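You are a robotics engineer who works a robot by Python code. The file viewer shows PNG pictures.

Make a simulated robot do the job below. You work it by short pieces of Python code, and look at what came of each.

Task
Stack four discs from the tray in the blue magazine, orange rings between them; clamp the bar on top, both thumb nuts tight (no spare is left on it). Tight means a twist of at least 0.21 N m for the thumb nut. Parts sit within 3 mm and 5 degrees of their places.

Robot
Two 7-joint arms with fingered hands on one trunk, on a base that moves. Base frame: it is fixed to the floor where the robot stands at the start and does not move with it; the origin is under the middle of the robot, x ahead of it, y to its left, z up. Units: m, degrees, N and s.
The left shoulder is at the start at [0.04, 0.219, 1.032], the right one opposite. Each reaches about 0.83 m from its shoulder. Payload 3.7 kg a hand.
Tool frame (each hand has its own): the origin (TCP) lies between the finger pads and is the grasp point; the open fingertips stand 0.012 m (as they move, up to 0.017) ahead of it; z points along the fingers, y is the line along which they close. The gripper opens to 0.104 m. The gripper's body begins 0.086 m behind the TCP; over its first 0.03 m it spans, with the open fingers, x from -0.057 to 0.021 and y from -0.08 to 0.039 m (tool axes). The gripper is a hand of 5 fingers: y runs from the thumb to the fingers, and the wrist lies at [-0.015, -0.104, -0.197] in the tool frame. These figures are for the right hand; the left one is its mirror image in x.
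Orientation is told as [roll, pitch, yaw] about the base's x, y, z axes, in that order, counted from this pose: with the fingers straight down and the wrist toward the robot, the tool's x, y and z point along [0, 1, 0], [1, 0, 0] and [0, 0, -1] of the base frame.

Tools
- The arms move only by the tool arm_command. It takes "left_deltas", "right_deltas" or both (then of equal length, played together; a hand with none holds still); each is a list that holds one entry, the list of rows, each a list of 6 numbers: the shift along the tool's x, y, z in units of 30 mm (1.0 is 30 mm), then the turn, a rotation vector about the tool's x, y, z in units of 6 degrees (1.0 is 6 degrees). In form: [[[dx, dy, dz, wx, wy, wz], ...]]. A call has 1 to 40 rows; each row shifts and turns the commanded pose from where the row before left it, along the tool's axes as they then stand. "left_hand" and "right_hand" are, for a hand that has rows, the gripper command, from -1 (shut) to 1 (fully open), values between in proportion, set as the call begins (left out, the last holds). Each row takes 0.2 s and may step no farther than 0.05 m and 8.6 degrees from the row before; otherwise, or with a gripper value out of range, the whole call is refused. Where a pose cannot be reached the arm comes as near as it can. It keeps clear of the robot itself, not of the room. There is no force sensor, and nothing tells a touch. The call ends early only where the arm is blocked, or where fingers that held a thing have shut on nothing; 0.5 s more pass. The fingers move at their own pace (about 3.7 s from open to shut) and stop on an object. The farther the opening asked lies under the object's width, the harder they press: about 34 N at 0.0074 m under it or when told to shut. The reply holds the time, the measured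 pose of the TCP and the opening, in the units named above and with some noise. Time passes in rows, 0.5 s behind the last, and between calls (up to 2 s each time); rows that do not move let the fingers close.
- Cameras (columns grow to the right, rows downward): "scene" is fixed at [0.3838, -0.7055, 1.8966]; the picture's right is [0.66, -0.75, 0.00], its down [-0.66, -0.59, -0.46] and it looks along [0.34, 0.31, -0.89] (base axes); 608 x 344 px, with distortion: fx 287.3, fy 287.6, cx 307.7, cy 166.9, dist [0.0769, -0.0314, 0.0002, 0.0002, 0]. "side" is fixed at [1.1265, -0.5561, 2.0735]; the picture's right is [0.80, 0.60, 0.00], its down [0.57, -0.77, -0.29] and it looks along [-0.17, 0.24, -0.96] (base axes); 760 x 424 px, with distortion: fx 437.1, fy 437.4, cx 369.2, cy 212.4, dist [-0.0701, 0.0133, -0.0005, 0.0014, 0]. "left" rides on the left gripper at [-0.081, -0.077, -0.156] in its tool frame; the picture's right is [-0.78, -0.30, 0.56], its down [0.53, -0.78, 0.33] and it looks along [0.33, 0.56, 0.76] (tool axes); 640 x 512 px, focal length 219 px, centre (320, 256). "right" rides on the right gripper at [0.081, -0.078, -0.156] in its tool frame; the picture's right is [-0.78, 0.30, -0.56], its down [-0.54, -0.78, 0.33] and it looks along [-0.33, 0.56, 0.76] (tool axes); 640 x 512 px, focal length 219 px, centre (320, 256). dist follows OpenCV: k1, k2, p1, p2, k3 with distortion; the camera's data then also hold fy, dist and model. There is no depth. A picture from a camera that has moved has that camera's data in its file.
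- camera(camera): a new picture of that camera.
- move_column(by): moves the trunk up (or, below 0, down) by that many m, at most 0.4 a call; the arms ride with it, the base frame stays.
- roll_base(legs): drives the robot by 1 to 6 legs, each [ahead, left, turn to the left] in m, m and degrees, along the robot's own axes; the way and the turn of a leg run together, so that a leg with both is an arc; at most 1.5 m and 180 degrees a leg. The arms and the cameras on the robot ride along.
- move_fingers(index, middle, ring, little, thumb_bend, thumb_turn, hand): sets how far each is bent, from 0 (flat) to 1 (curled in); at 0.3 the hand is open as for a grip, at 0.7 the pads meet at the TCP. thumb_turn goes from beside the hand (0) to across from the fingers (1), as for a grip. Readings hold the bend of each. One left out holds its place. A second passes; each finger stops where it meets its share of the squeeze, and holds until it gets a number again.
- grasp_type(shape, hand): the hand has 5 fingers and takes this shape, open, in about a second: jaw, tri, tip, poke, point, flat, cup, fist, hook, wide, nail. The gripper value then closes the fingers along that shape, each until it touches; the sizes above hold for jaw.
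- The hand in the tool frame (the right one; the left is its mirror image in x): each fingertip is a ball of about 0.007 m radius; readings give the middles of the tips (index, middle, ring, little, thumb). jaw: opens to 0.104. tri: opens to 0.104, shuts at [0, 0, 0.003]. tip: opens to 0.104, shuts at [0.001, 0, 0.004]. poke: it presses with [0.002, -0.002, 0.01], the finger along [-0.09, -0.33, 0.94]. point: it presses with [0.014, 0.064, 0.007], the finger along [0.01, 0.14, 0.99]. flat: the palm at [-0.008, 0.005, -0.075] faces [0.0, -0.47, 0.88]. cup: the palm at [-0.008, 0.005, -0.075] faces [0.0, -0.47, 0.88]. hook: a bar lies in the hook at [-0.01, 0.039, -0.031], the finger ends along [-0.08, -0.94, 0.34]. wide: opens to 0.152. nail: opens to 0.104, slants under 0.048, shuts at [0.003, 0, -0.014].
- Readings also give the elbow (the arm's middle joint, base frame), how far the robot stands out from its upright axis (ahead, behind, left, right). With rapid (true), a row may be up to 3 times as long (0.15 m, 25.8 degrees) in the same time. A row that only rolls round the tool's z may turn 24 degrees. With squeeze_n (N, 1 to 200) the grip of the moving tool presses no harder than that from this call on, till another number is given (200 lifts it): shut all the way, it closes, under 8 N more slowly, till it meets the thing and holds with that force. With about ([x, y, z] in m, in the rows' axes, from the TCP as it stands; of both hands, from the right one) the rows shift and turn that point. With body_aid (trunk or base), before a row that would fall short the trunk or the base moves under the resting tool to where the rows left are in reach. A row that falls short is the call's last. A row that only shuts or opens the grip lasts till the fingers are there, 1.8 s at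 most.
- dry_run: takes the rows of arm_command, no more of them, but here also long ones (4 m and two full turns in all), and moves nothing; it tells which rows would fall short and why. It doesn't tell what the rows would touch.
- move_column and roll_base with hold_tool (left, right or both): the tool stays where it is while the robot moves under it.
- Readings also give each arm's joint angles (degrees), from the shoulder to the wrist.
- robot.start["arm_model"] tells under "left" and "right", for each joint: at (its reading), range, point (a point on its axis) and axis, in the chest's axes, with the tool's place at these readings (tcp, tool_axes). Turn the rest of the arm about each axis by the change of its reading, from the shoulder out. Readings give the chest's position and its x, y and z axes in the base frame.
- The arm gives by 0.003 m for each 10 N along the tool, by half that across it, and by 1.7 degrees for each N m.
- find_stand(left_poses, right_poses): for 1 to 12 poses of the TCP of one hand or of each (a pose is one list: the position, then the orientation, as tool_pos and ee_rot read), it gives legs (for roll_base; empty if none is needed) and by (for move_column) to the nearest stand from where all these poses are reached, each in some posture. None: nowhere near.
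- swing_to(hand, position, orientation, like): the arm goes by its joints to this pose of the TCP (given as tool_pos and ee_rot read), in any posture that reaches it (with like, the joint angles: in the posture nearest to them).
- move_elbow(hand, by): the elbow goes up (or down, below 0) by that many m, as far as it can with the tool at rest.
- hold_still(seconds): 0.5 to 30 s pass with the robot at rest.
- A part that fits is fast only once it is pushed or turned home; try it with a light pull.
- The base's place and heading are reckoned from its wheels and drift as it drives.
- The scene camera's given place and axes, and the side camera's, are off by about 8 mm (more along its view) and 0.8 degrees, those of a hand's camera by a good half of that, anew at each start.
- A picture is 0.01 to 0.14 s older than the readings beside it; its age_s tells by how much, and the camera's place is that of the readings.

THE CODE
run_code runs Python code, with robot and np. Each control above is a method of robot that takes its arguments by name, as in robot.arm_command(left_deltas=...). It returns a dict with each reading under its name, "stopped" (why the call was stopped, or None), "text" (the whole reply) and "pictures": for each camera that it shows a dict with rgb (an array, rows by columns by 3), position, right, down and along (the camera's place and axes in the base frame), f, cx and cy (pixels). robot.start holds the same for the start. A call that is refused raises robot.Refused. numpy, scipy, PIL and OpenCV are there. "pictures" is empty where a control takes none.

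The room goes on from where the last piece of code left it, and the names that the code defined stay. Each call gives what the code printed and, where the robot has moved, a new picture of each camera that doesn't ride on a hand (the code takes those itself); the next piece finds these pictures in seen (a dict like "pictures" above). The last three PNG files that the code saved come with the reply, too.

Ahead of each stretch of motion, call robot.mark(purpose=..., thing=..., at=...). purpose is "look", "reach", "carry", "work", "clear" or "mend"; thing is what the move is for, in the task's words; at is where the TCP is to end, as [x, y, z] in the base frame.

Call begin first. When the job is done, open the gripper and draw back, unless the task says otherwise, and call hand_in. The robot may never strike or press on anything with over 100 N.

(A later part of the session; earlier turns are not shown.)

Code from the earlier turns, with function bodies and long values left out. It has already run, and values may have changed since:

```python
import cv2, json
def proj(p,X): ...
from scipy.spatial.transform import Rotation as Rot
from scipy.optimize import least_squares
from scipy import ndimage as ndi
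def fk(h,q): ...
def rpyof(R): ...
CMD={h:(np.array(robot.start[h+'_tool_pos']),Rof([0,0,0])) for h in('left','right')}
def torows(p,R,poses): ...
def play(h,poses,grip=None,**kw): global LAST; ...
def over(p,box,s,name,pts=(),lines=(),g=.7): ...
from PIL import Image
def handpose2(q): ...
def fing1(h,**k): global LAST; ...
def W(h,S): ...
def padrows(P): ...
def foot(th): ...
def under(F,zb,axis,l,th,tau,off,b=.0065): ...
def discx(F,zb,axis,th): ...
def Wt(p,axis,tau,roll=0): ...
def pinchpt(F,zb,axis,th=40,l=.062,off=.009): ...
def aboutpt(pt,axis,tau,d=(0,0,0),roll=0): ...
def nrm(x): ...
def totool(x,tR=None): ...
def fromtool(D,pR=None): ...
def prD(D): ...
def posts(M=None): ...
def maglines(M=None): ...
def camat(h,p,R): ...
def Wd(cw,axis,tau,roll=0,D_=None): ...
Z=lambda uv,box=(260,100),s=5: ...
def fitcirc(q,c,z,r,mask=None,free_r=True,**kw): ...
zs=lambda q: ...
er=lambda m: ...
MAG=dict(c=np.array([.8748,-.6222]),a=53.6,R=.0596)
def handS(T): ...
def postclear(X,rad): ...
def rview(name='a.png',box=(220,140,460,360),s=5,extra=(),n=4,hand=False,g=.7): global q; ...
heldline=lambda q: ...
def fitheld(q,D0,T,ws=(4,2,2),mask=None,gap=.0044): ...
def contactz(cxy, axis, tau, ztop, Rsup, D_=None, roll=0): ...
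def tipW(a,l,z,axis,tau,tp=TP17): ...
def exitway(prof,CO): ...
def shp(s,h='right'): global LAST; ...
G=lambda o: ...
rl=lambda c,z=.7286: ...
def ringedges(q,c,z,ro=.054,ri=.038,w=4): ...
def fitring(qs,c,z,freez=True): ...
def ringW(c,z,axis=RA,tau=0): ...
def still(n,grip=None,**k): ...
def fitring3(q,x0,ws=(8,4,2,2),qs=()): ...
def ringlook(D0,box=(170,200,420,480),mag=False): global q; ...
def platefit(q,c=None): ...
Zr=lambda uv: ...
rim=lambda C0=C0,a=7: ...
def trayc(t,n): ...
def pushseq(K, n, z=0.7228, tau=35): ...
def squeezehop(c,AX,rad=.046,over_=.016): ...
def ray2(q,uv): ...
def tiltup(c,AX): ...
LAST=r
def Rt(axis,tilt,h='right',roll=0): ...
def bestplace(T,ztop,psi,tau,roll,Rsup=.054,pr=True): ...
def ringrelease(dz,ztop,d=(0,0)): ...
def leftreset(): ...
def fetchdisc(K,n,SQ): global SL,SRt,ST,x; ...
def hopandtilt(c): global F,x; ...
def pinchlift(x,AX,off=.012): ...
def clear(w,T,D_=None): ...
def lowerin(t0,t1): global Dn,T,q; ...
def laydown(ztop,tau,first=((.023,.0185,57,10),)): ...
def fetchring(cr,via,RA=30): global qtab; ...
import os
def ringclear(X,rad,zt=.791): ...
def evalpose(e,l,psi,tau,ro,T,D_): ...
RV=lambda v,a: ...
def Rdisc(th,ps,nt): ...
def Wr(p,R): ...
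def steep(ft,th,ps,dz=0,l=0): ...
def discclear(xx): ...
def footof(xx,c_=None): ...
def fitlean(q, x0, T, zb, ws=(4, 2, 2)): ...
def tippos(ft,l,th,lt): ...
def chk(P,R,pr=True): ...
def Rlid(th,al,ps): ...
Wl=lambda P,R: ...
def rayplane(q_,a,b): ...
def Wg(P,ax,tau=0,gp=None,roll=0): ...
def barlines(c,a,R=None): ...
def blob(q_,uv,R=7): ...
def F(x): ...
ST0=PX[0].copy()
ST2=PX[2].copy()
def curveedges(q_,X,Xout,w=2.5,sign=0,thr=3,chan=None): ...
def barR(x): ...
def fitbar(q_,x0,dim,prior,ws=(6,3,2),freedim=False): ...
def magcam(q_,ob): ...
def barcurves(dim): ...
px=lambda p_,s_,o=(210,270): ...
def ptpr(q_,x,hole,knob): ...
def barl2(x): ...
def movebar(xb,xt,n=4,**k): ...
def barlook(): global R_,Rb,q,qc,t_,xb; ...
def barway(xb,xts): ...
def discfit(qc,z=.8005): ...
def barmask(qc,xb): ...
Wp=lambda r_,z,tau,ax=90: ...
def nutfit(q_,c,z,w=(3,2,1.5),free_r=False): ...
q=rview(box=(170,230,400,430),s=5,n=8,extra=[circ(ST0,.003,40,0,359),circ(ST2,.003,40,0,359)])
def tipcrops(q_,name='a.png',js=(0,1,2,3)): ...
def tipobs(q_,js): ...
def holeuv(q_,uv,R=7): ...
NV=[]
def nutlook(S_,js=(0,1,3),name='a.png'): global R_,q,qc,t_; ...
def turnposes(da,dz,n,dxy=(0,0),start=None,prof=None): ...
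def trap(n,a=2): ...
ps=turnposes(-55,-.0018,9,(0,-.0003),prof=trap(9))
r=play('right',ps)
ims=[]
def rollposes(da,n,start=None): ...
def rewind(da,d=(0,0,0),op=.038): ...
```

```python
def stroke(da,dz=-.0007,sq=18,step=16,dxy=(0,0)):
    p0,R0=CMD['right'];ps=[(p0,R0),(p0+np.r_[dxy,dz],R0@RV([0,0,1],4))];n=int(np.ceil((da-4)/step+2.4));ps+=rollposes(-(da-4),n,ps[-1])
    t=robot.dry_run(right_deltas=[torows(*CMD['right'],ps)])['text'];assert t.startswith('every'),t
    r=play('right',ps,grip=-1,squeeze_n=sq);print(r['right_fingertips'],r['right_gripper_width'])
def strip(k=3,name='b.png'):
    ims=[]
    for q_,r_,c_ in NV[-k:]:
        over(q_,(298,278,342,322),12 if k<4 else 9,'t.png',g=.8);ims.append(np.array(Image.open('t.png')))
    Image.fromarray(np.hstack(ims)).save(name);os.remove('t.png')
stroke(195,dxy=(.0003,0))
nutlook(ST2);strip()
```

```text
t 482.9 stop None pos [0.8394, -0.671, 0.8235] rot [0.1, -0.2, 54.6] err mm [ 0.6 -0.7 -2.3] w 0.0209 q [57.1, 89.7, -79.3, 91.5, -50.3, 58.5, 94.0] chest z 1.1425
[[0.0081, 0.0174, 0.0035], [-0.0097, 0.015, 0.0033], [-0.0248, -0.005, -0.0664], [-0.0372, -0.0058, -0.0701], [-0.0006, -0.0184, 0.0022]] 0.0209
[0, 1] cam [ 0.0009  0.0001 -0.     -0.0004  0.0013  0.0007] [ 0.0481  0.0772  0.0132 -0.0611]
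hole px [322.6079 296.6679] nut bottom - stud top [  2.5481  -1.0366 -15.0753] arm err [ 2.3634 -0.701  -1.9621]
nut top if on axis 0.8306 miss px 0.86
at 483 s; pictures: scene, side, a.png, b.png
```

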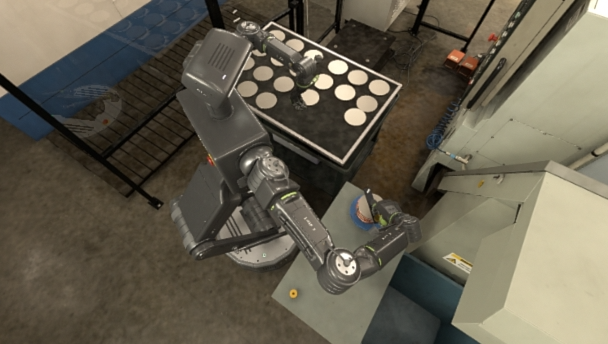

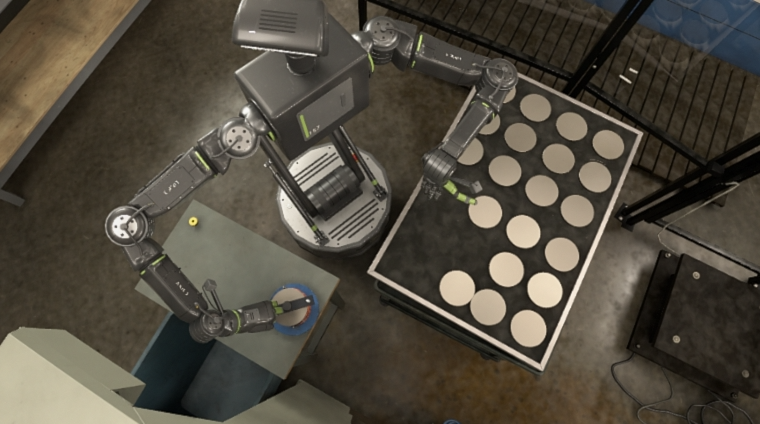

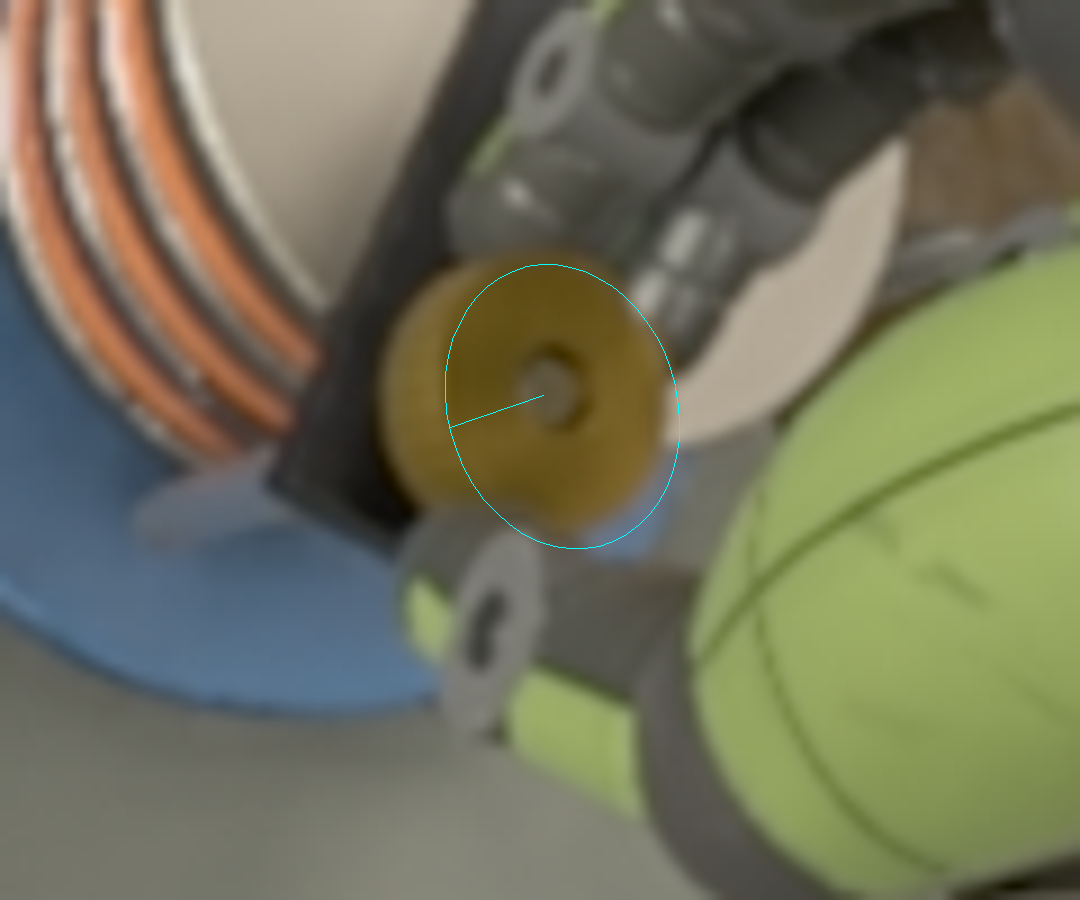

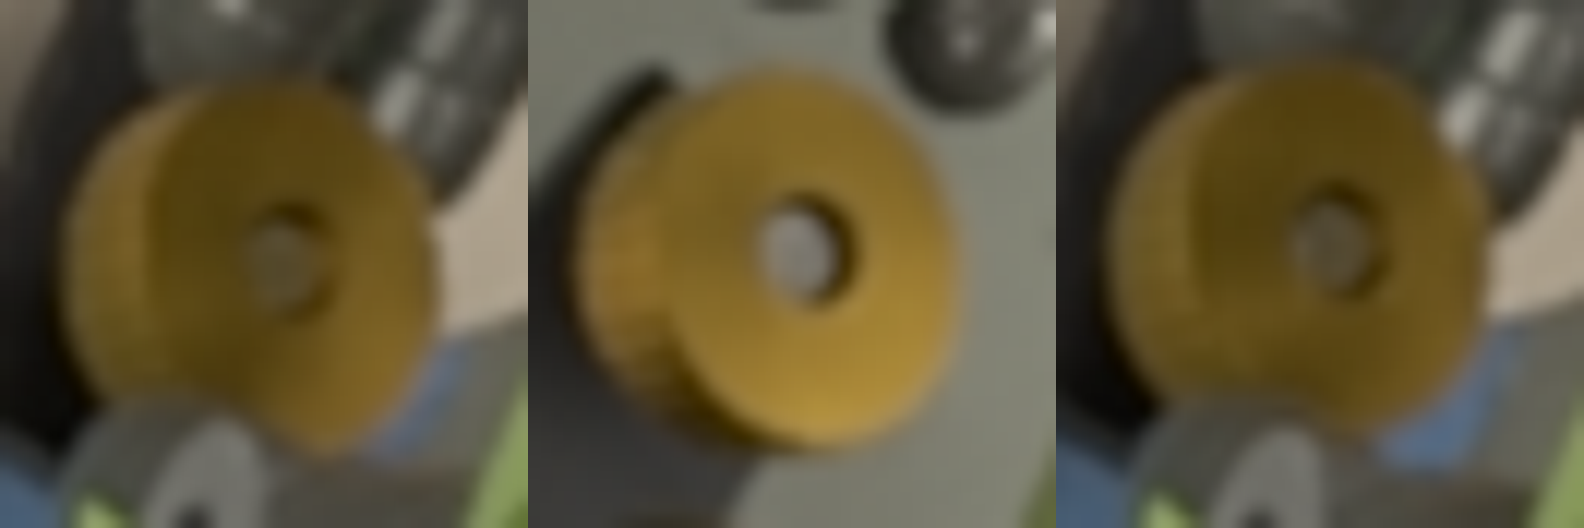

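```python
ims=[]
for k in(2,3,4,5,6,7):
    q_=NV[k][0];Lb=barlines([*MAG['c'],.8087],53.45)[0]
    over(q_,(275,270,345,330),9,'t.png',g=.45,pts=[Lb,Lb-[0,0,.008]]);ims.append(np.array(Image.open('t.png')))
Image.fromarray(np.vstack([np.hstack(ims[:3]),np.hstack(ims[3:])])).save('a.png');os.remove('t.png')
def shiftfit(A,B,mask,d0=(0,0)):
    yy,xx_=np.nonzero(mask);a=A['fl'][yy,xx_]
    def F(p):return ((np.stack([ndi.map_coordinates(B['fl'][...,k],[yy+p[1],xx_+p[0]],order=3) for k in range(3)],1))*p[2]+p[3]-a).ravel()
    s=least_squares(F,[*d0,1,0],loss='soft_l1',f_scale=4);return s.x[:2]
A,B=NV[5][0],NV[7][0];Y,X=np.mgrid[:512,:640];rr=np.hypot((X-321.3)*1.15,Y-299.3)
print('stud',shiftfit(A,B,rr<3.2,(-.5,-1.5)),'nut left',shiftfit(A,B,(X>301)&(X<313)&(Y>290)&(Y<306),(-.5,-1.5)),'nut right',shiftfit(A,B,(X>330)&(X<338)&(Y>298)&(Y<313),(-.5,-1.5)),'bar',shiftfit(A,B,(X>286)&(X<301)&(Y>280)&(Y<319),(-.5,-1.5)))
print(proj(A,np.r_[ST2[:2],.827])-proj(A,np.r_[ST2[:2],.828]))
```

```text
stud [-0.5671 -1.3761] nut left [-0.9282 -0.9385] nut right [-0.581  -1.2112] bar [-0.4746 -1.2357]
[-0.6396  0.2066]
at 483 s; pictures: a.png
```

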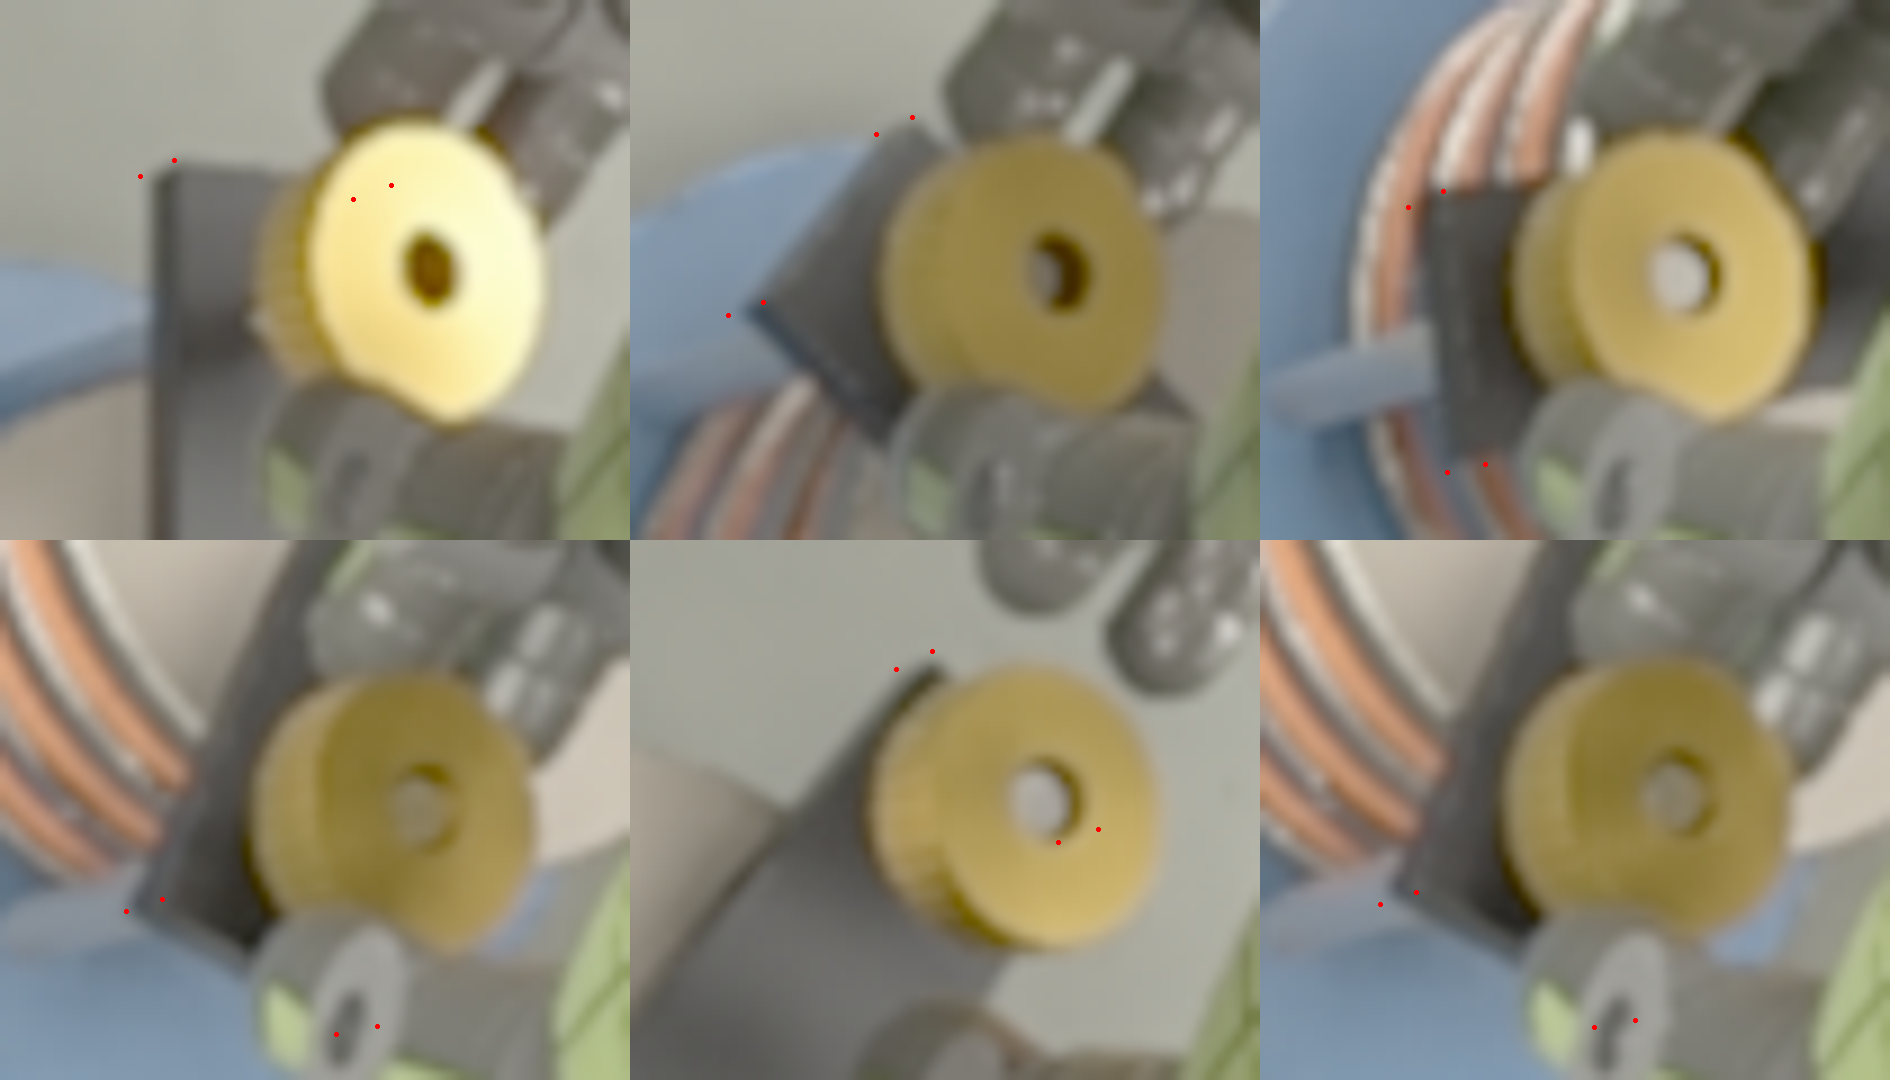

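```python
rewind(195,(-.0003,0,.0003))
nutlook(ST2)
def nutdrop(ia,ib):
    A,B=NV[ia][0],NV[ib][0];S_=ST2 if np.linalg.norm(NV[ia][2][0][:2]-ST2[:2])<.02 else ST0
    c_=proj(A,S_);d0=proj(B,S_)-c_;rr=np.hypot((X-c_[0])*1.15,Y-c_[1]);ye=lambda q_:dict(fl=np.repeat((q_['fl']@[.6,.4,-1.])[...,None],3,2))
    m=(A['fl']@[.6,.4,-1.]>35).astype(np.uint8)*(rr<26);m=ndi.binary_fill_holes(m).astype(np.uint8);rim_=(cv2.dilate(m,np.ones((5,5),np.uint8))-cv2.erode(m,np.ones((7,7),np.uint8)))>0
    a=shiftfit(A,B,rr<3.3,d0);b=shiftfit(ye(A),ye(B),rim_,d0);v=proj(A,S_)-proj(A,S_+[0,0,.001])
    print('model',d0,'stud',a,'nut',b,'drop mm vs stud %.2f vs model %.2f'%((b-a)@v/(v@v),(b-d0)@v/(v@v)))
nutdrop(6,8);strip()
```

```text
t 487.0 stop None pos [0.8379, -0.6689, 0.8235] rot [-0.2, -0.2, -109.8] err mm [-0.6  1.4 -2.6] w 0.0393 q [75.8, 74.7, -97.9, 117.5, -126.8, 102.1, -38.3] chest z 1.1413
[[0.0092, 0.0255, 0.0036], [-0.0072, 0.0267, 0.0042], [-0.0249, -0.007, -0.055], [-0.0369, -0.0088, -0.0601], [-0.0004, -0.0273, 0.003]]
[0, 1] cam [ 0.0001 -0.0007 -0.0007  0.0001  0.0008 -0.    ] [-0.0837 -0.0213  0.1297 -0.0023]
hole px [322.8448 296.8757] nut bottom - stud top [ -1.2435   1.1505 -13.9809] arm err [ 0.1377  0.4085 -1.1705]
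nut top if on axis 0.8297 miss px 0.46
model [ 0.7054 -0.8046] stud [ 0.4876 -0.6739] nut [ 0.2879 -0.6786] drop mm vs stud 0.28 vs model 0.66
at 487 s; pictures: scene, side, a.png, b.png
```

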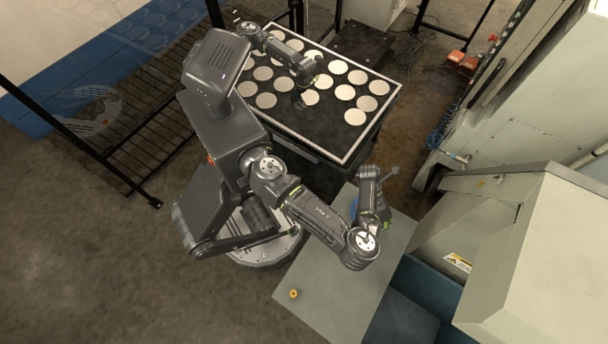

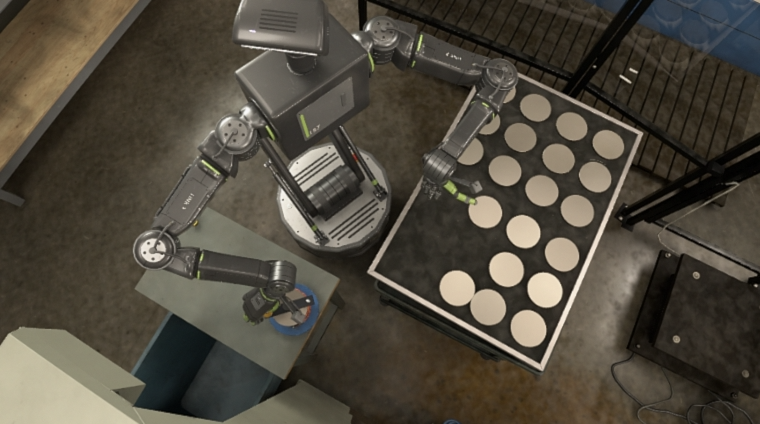

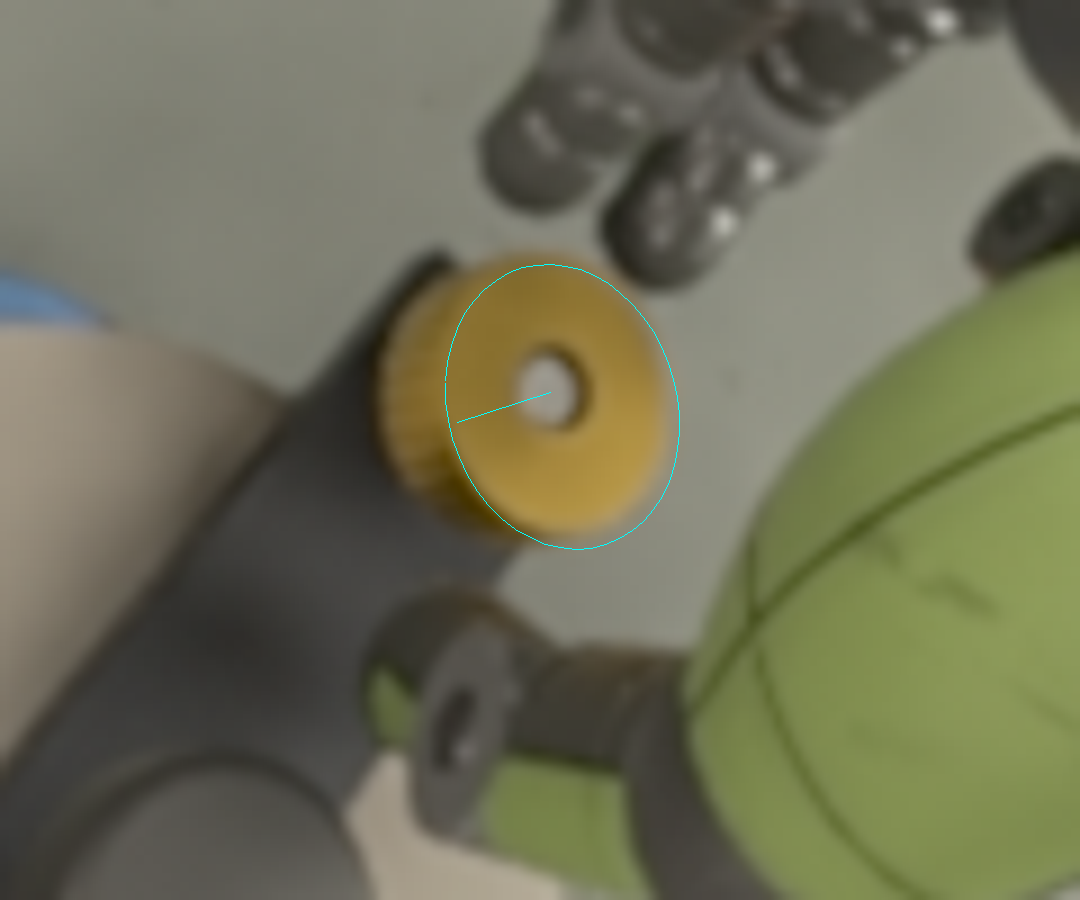

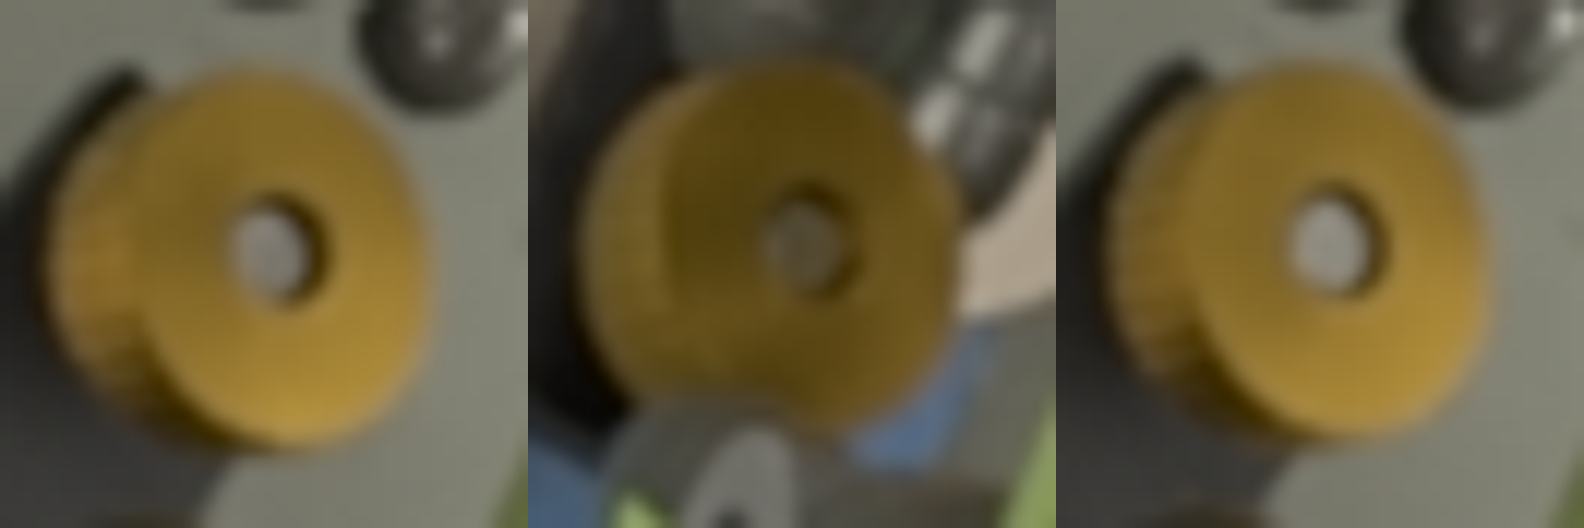

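```python
stroke(195,dz=-.0006,dxy=(.0002,-.0002),step=19)
nutlook(ST2);T=np.array(LAST['right_fingertips']);tw_=(T[:2,0].mean()-T[4,0])*1e3;print('twist of fingers mm',tw_,'yaw err',LAST['right_ee_rot'][2]-rpyof(CMD['right'][1])[2])
nutdrop(7,9)
if abs(tw_)<2:
    rewind(195,(-.0002,0,0));nutlook(ST2);nutdrop(8,10);nutdrop(6,10)
strip()
```

```text
t 491.4 stop None pos [0.8394, -0.6699, 0.8242] rot [0.3, 0.0, 54.9] err mm [ 0.7  0.6 -1.3] w 0.0191 q [57.4, 89.6, -79.6, 91.5, -50.4, 58.9, 94.2] chest z 1.1409
[[0.0087, 0.0162, 0.0035], [-0.0092, 0.015, 0.0039], [-0.0252, -0.0051, -0.0659], [-0.0368, -0.0043, -0.0713], [-0.0011, -0.0192, 0.0013]] 0.0191
[0, 1] cam [ 0.0007 -0.0003  0.0001  0.0001  0.0009  0.0009] [-0.0019  0.1049  0.0457 -0.1101]
hole px [322.4003 298.7677] nut bottom - stud top [  1.8738   0.1909 -14.8204] arm err [ 1.8335  0.7255 -1.4054]
nut top if on axis 0.8291 miss px 0.46
twist of fingers mm 0.8499999999999999 yaw err -0.10000000000004405
model [0.7016 1.3544] stud [1.2618 0.9751] nut [0.3401 1.4816] drop mm vs stud 1.54 vs model 0.57
t 495.4 stop None pos [0.8379, -0.668, 0.8243] rot [-0.1, 0.1, -109.6] err mm [-0.6  2.5 -1.2] w 0.0385 q [73.2, 75.1, -94.9, 117.5, -127.3, 102.3, -39.2] chest z 1.142
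[[0.0092, 0.0256, 0.0035], [-0.0095, 0.0269, 0.0035], [-0.0247, -0.0062, -0.0542], [-0.0363, -0.0076, -0.0616], [-0.0002, -0.0272, 0.0031]]
[0, 1, 3] cam [-0.0003 -0.0007 -0.0002 -0.0004  0.0017  0.0004] [-0.2014 -0.1135  0.2322  0.0148  0.0483  0.1085]
hole px [322.4289 298.8086] nut bottom - stud top [ -1.6623   0.29   -14.2356] arm err [-0.2778 -0.2736 -0.8262]
nut top if on axis 0.8290 miss px 0.48
model [-0.2448  0.8765] stud [0.0126 0.9585] nut [-0.4219  0.9665] drop mm vs stud 0.62 vs model 0.29
model [0.4606 0.0719] stud [0.4639 0.2589] nut [-0.1648  0.305 ] drop mm vs stud 0.92 vs model 1.01
at 495 s; pictures: scene, side, a.png, b.png
```

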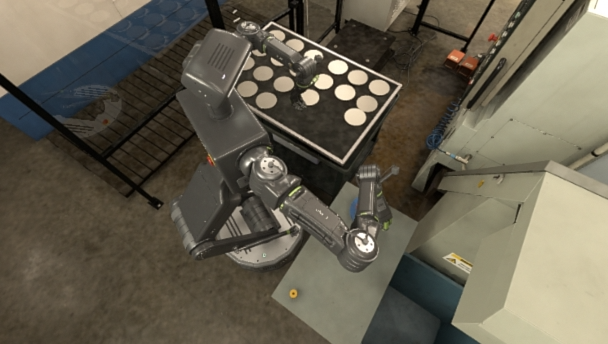

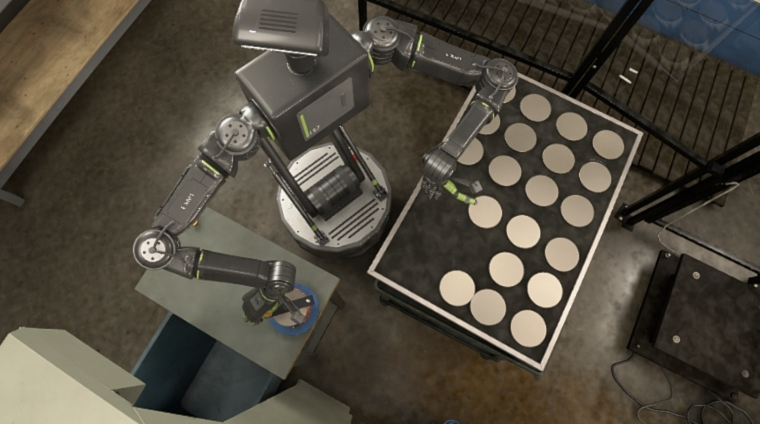

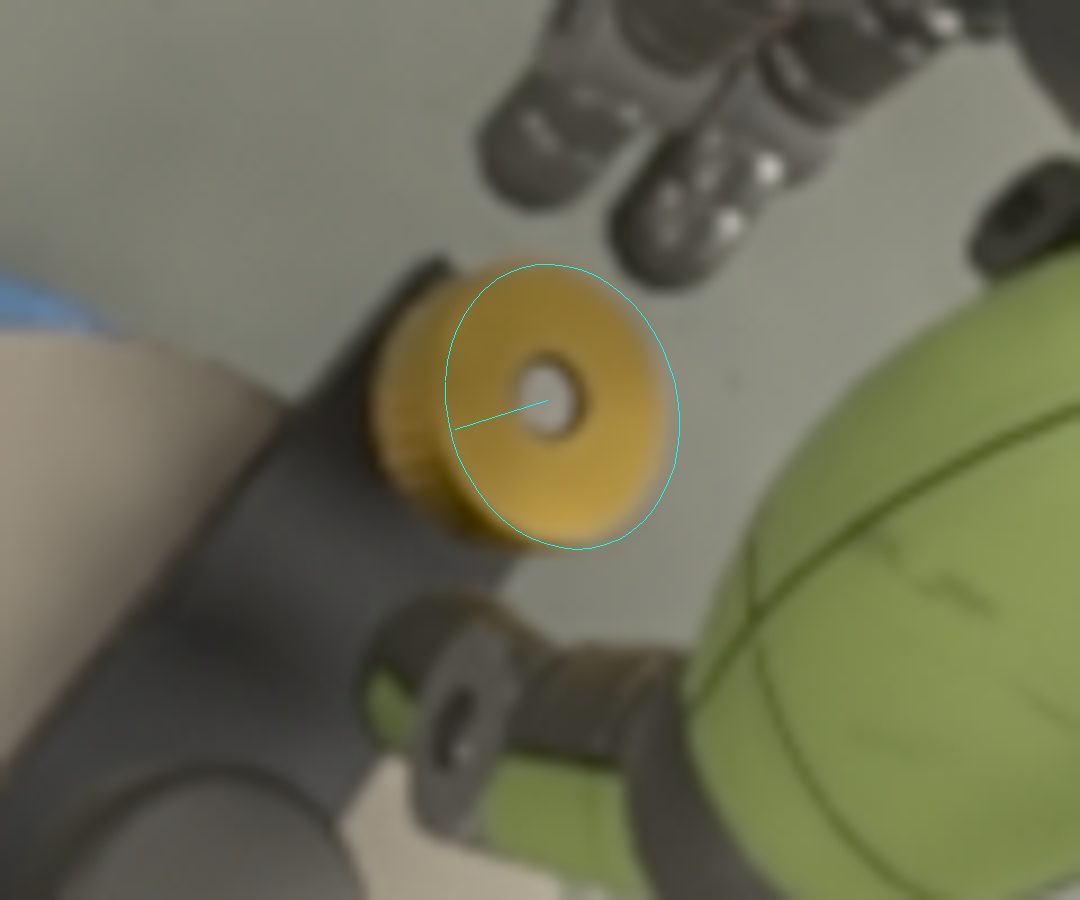

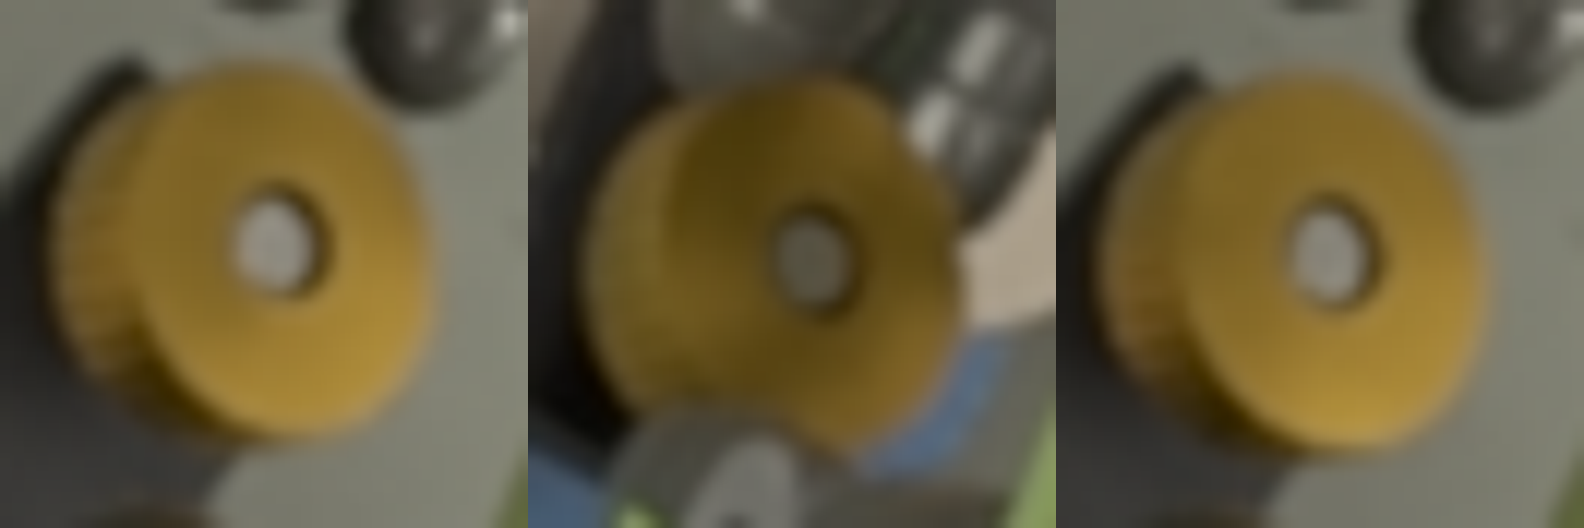

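```python
def nutdrop(ia,ib):
    A,B=NV[ia][0],NV[ib][0];S_=ST2 if np.linalg.norm(NV[ia][2][0][:2]-ST2[:2])<.02 else ST0
    c_=proj(A,S_);d0=proj(B,S_)-c_;rr=np.hypot((X-c_[0])*1.15,Y-c_[1]);ye=lambda q_:dict(fl=np.repeat((q_['fl']@[.6,.4,-1.])[...,None],3,2))
    m=(A['fl']@[.6,.4,-1.]>35).astype(np.uint8)*(rr<26);m=ndi.binary_fill_holes(m).astype(np.uint8);rim_=(cv2.dilate(m,np.ones((5,5),np.uint8))-cv2.erode(m,np.ones((7,7),np.uint8)))>0
    a=shiftfit(A,B,rr<3.6,d0);b=shiftfit(ye(A),ye(B),rim_,d0);v=proj(A,S_)-proj(A,S_+[0,0,.001]);o=((b-a)@v/(v@v),(b-d0)@v/(v@v))
    print('   DROP mm vs stud %.2f vs model %.2f'%o);return np.mean(o)
def load():
    T=np.array(LAST['right_fingertips']);tw_=(T[:2,0].mean()-T[4,0])*1e3;ye_=np.degrees(Rot.from_matrix(handpose2(q)[1]@CMD['right'][1].T).as_rotvec())
    print('   LOAD finger twist mm %.1f'%tw_,'arm give deg',np.round(ye_,2));return tw_,ye_[2]
for k in(5,7,9):print(np.degrees(Rot.from_matrix(handpose2(NV[k][0])[1]@NV[k][2][1].T).as_rotvec()))
for it in range(3):
    stroke(195,dz=-.0006,dxy=(.0002,-.0002),step=19);nutlook(ST2);tw_,ye_=load();d1=nutdrop(-3,-1)
    if abs(tw_)>2.2 or abs(ye_)>.5 or LAST['stopped']:break
    rewind(195,(-.0002,.0002,0));nutlook(ST2);d2=nutdrop(-3,-1);nutdrop(6,-1)
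    if d2<.2:break
strip(4)
```

```text
[-0.0336 -0.1703  0.1425]
[ 0.1134 -0.0704 -0.2766]
[ 0.1117  0.1305 -0.1375]
t 499.6 stop None pos [0.8402, -0.671, 0.8237] rot [-0.1, -0.1, 55.3] err mm [ 1.5 -0.3 -1.2] w 0.0176 q [57.5, 89.6, -79.7, 91.6, -50.5, 58.7, 93.7] chest z 1.1425
[[0.0099, 0.0164, 0.0039], [-0.0087, 0.0145, 0.0039], [-0.0251, -0.0041, -0.0652], [-0.0367, -0.006, -0.0708], [-0.0011, -0.0193, 0.0031]] 0.0176
[0, 1] cam [ 0.0011  0.0004  0.0007 -0.0008  0.0012 -0.    ] [-0.1097  0.0004  0.1606  0.0266]
hole px [322.3424 299.2847] nut bottom - stud top [  3.0317  -0.9475 -14.8521] arm err [ 2.8924 -0.1664 -0.8436]
nut top if on axis 0.8299 miss px 1.44
   LOAD finger twist mm 1.7 arm give deg [-0.07 -0.23  0.31]
   DROP mm vs stud 1.02 vs model 1.05
t 503.6 stop None pos [0.8379, -0.6696, 0.8237] rot [0.2, -0.2, -109.5] err mm [-0.6  0.9 -1.2] w 0.0394 q [73.1, 74.9, -95.0, 117.6, -127.7, 102.4, -38.8] chest z 1.1423
[[0.0094, 0.0257, 0.0039], [-0.0075, 0.0273, 0.0042], [-0.0251, -0.007, -0.0553], [-0.0358, -0.0089, -0.0622], [0.0004, -0.0277, 0.0025]]
[0, 1, 3] cam [-0.0006 -0.0014 -0.0002  0.0007  0.0013  0.0009] [-0.2452 -0.0597  0.2109 -0.0797  0.1126  0.0877]
hole px [321.9761 298.2794] nut bottom - stud top [ -1.1001   0.2772 -14.9027] arm err [ 0.256  -0.1822 -0.8882]
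nut top if on axis 0.8272 miss px 0.27
   DROP mm vs stud 1.11 vs model 0.87
   DROP mm vs stud 2.01 vs model 1.90
t 508.0 stop None pos [0.8384, -0.6698, 0.8231] rot [0.0, -0.4, 55.4] err mm [-0.3  0.9 -1.2] w 0.0178 q [61.1, 89.6, -83.5, 91.3, -49.9, 59.0, 93.2] chest z 1.142
[[0.0089, 0.0156, 0.0046], [-0.0088, 0.0157, 0.0039], [-0.0253, -0.0037, -0.0662], [-0.0366, -0.0058, -0.0702], [-0.0011, -0.0185, 0.0027]] 0.0178
[0, 1] cam [ 0.0003  0.0003  0.0004 -0.      0.0002 -0.001 ] [-0.0898 -0.1418  0.0931  0.1397]
hole px [323.5697 299.1347] nut bottom - stud top [  1.5015   0.3535 -15.8774] arm err [ 1.403   1.043  -1.2628]
nut top if on axis 0.8289 miss px 0.08
   LOAD finger twist mm 1.1 arm give deg [ 0.32 -0.07  0.35]
   DROP mm vs stud 0.50 vs model 0.43
t 512.0 stop None pos [0.8377, -0.6694, 0.8233] rot [0.0, -0.1, -109.2] err mm [-0.8  1.1 -1. ] w 0.0385 q [75.8, 75.0, -98.3, 117.8, -127.3, 101.6, -38.6] chest z 1.142
[[0.0091, 0.0258, 0.005], [-0.0095, 0.0262, 0.0043], [-0.0258, -0.0064, -0.0558], [-0.0359, -0.0075, -0.0617], [0.0001, -0.0269, 0.0033]]
[0, 1, 3] cam [-0.0013 -0.0009  0.0007  0.001   0.0002  0.0009] [-0.1976 -0.0675  0.1175 -0.1024  0.1019  0.1405]
hole px [320.7086 298.508 ] nut bottom - stud top [ -1.6258   0.9265 -15.3783] arm err [-0.2761  0.4449 -0.7641]
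nut top if on axis 0.8251 miss px 0.45
   DROP mm vs stud 0.74 vs model 0.59
   DROP mm vs stud 2.76 vs model 2.45
t 516.3 stop None pos [0.8386, -0.6698, 0.8227] rot [0.2, -0.4, 55.0] err mm [-0.1  0.9 -1. ] w 0.0184 q [58.0, 89.6, -80.5, 91.3, -49.9, 58.7, 93.5] chest z 1.1407
[[0.0079, 0.0162, 0.0037], [-0.0108, 0.0136, 0.0043], [-0.0249, -0.0034, -0.0655], [-0.0374, -0.0048, -0.0697], [-0.0002, -0.0193, 0.0022]] 0.0184
[0, 1] cam [ 0.0011 -0.0003  0.0006  0.0004  0.0012 -0.0002] [-0.1086 -0.0475  0.1591  0.0244]
hole px [317.6851 299.3484] nut bottom - stud top [  2.1647  -0.0016 -16.5951] arm err [ 2.0575  0.6559 -1.3796]
nut top if on axis 0.8206 miss px 1.04
   LOAD finger twist mm -1.2 arm give deg [ 0.43 -0.09 -0.04]
   DROP mm vs stud 2.04 vs model 1.05
t 520.3 stop None pos [0.8372, -0.6702, 0.8232] rot [-0.1, 0.1, -109.5] err mm [-1.3  0.3 -0.5] w 0.0393 q [74.8, 75.1, -97.0, 117.5, -127.2, 101.7, -38.8] chest z 1.1428
[[0.0073, 0.0269, 0.0046], [-0.0085, 0.026, 0.004], [-0.025, -0.0071, -0.0552], [-0.0368, -0.0079, -0.0624], [-0.0008, -0.0277, 0.0019]]
[0, 1, 3] cam [-0.0002 -0.0002 -0.0008 -0.0004  0.0006  0.0001] [-0.1298 -0.0081  0.1247 -0.0418  0.055   0.0387]
hole px [319.677  297.5343] nut bottom - stud top [ -1.8738   0.358  -16.0504] arm err [-0.4835 -0.2144 -0.8416]
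nut top if on axis 0.8241 miss px 1.42
   DROP mm vs stud 0.80 vs model 1.11
   DROP mm vs stud 3.70 vs model 3.60
at 520 s; pictures: scene, side, a.png, b.png
```

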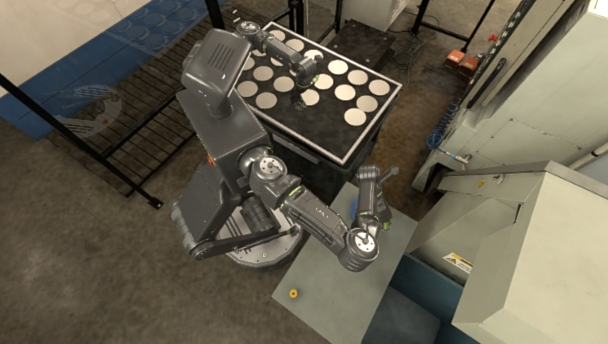

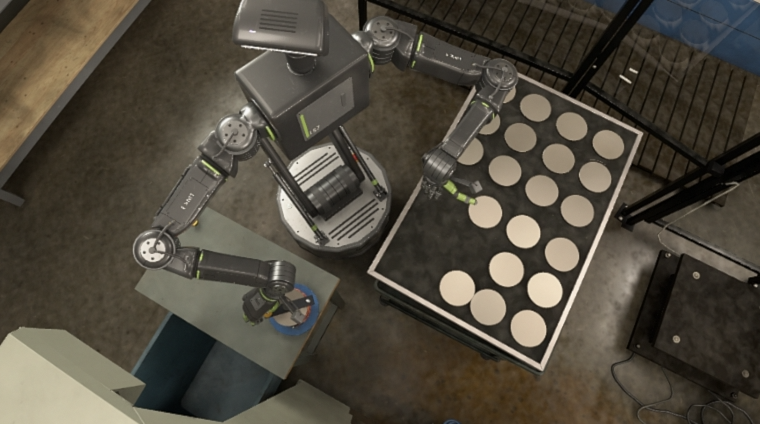

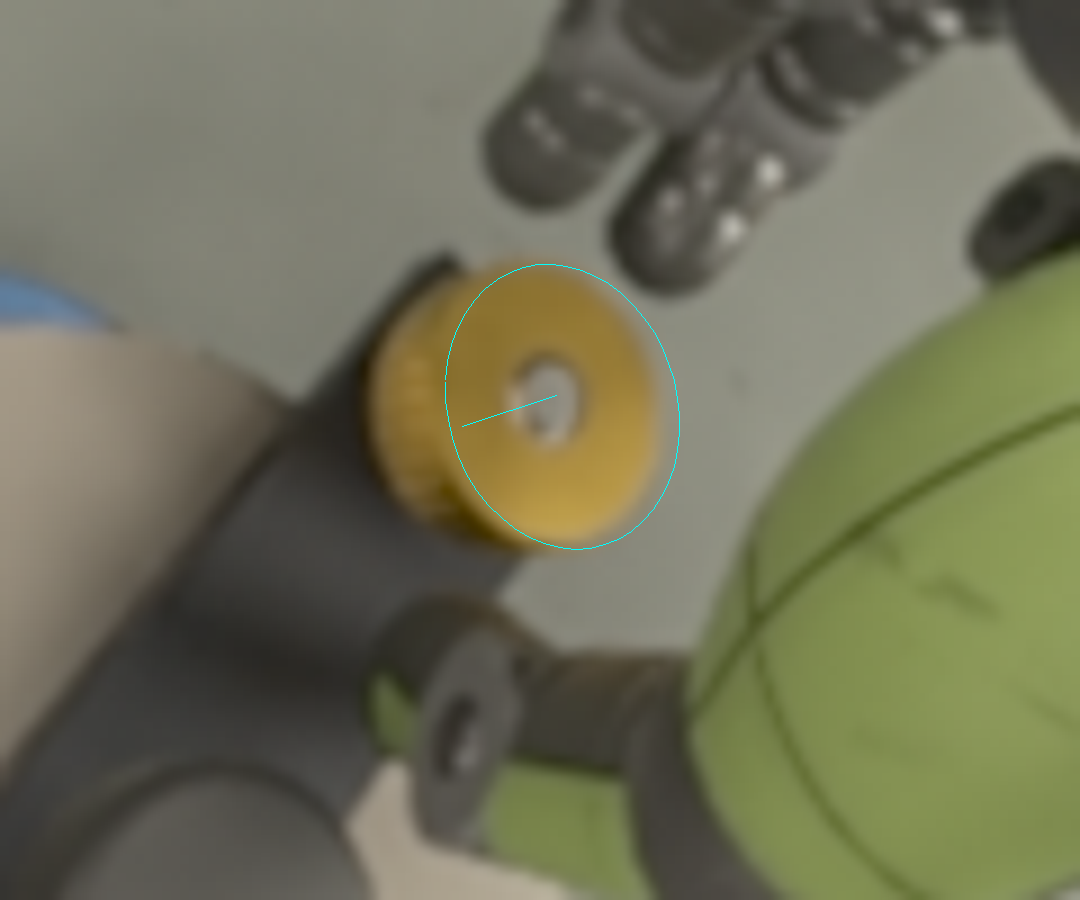

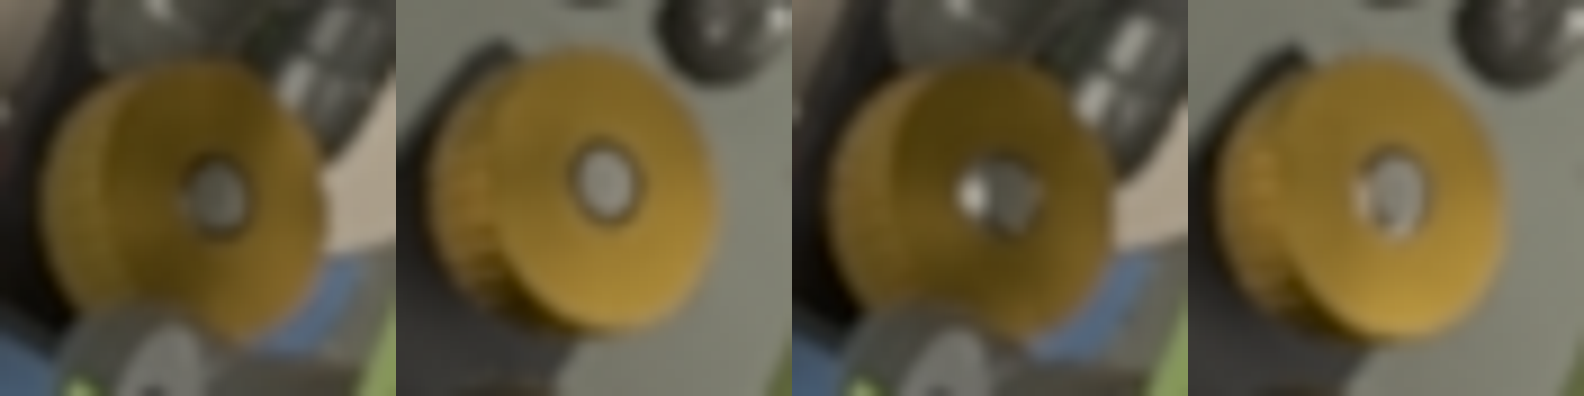

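```python
for it in range(2):
    stroke(195,dz=-.0007,dxy=(.0001,-.0002),step=19);nutlook(ST2);tw_,ye_=load();d1=nutdrop(-3,-1)
    if abs(tw_)>2.2 or abs(ye_)>.55 or LAST['stopped']:break
    rewind(195,(-.0001,.0002,0));nutlook(ST2);d2=nutdrop(-3,-1);nutdrop(6,-1)
    if d2<.35:break
strip(4)
```

```text
t 524.6 stop None pos [0.8395, -0.6701, 0.8229] rot [0.1, -0.1, 55.3] err mm [ 0.9  0.6 -0.1] w 0.0194 q [56.9, 89.4, -79.3, 91.3, -50.3, 58.8, 93.5] chest z 1.1426
[[0.0094, 0.0161, 0.0039], [-0.0089, 0.0154, 0.0027], [-0.0248, -0.0037, -0.0649], [-0.0368, -0.0054, -0.0701], [0.0013, -0.0194, 0.0018]] 0.0194
[0, 1] cam [ 0.0007 -0.0009  0.0003  0.0011  0.0007  0.0005] [-0.0709  0.0337  0.1038 -0.0863]
hole px [317.2731 299.0188] nut bottom - stud top [  2.8328  -0.3398 -17.098 ] arm err [ 2.8469  0.4001 -1.1851]
nut top if on axis 0.8205 miss px 1.06
   LOAD finger twist mm -1.0 arm give deg [ 0.   -0.    0.37]
   DROP mm vs stud 0.82 vs model 0.07
t 528.7 stop None pos [0.8372, -0.6692, 0.8216] rot [0.0, -0.1, -109.2] err mm [-1.3  1.3 -1.4] w 0.0389 q [74.3, 75.1, -96.6, 117.7, -127.6, 101.9, -38.9] chest z 1.1398
[[0.0087, 0.0263, 0.004], [-0.0078, 0.0264, 0.0038], [-0.0243, -0.0071, -0.0552], [-0.0362, -0.0091, -0.0618], [0.0, -0.0272, 0.0036]]
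[0, 1, 3] cam [-0.0009 -0.0005 -0.001  -0.0006  0.0008  0.0008] [-0.2317 -0.0528  0.2035 -0.0454  0.088   0.0883]
hole px [318.9061 298.7135] nut bottom - stud top [ -1.6076   0.1963 -16.6007] arm err [-0.2406 -0.3079 -0.6882]
nut top if on axis 0.8216 miss px 0.74
   DROP mm vs stud 0.57 vs model 0.15
   DROP mm vs stud 4.71 vs model 3.73
t 533.2 stop None pos [0.8381, -0.6695, 0.8218] rot [0.2, -0.2, 55.6] err mm [-0.5  1.2 -0.5] w 0.0169 q [56.7, 89.3, -79.3, 91.1, -50.2, 59.1, 93.0] chest z 1.1429
[[0.0094, 0.015, 0.0038], [-0.0095, 0.017, 0.0045], [-0.0248, -0.0043, -0.0661], [-0.0371, -0.0062, -0.0706], [-0.0037, -0.0177, 0.003]] 0.0169
[0, 1] cam [ 0.      0.0006  0.0006 -0.0009 -0.0004 -0.0004] [-0.1301 -0.0239  0.1113  0.0565]
hole px [319.7453 299.6764] nut bottom - stud top [  0.1917   0.2282 -17.1103] arm err [ 0.2311  0.9637 -0.4961]
nut top if on axis 0.8203 miss px 0.71
   LOAD finger twist mm 3.7 arm give deg [0.13 0.06 0.72]
   DROP mm vs stud 0.53 vs model 0.41
at 533 s; pictures: scene, side, a.png, b.png
```

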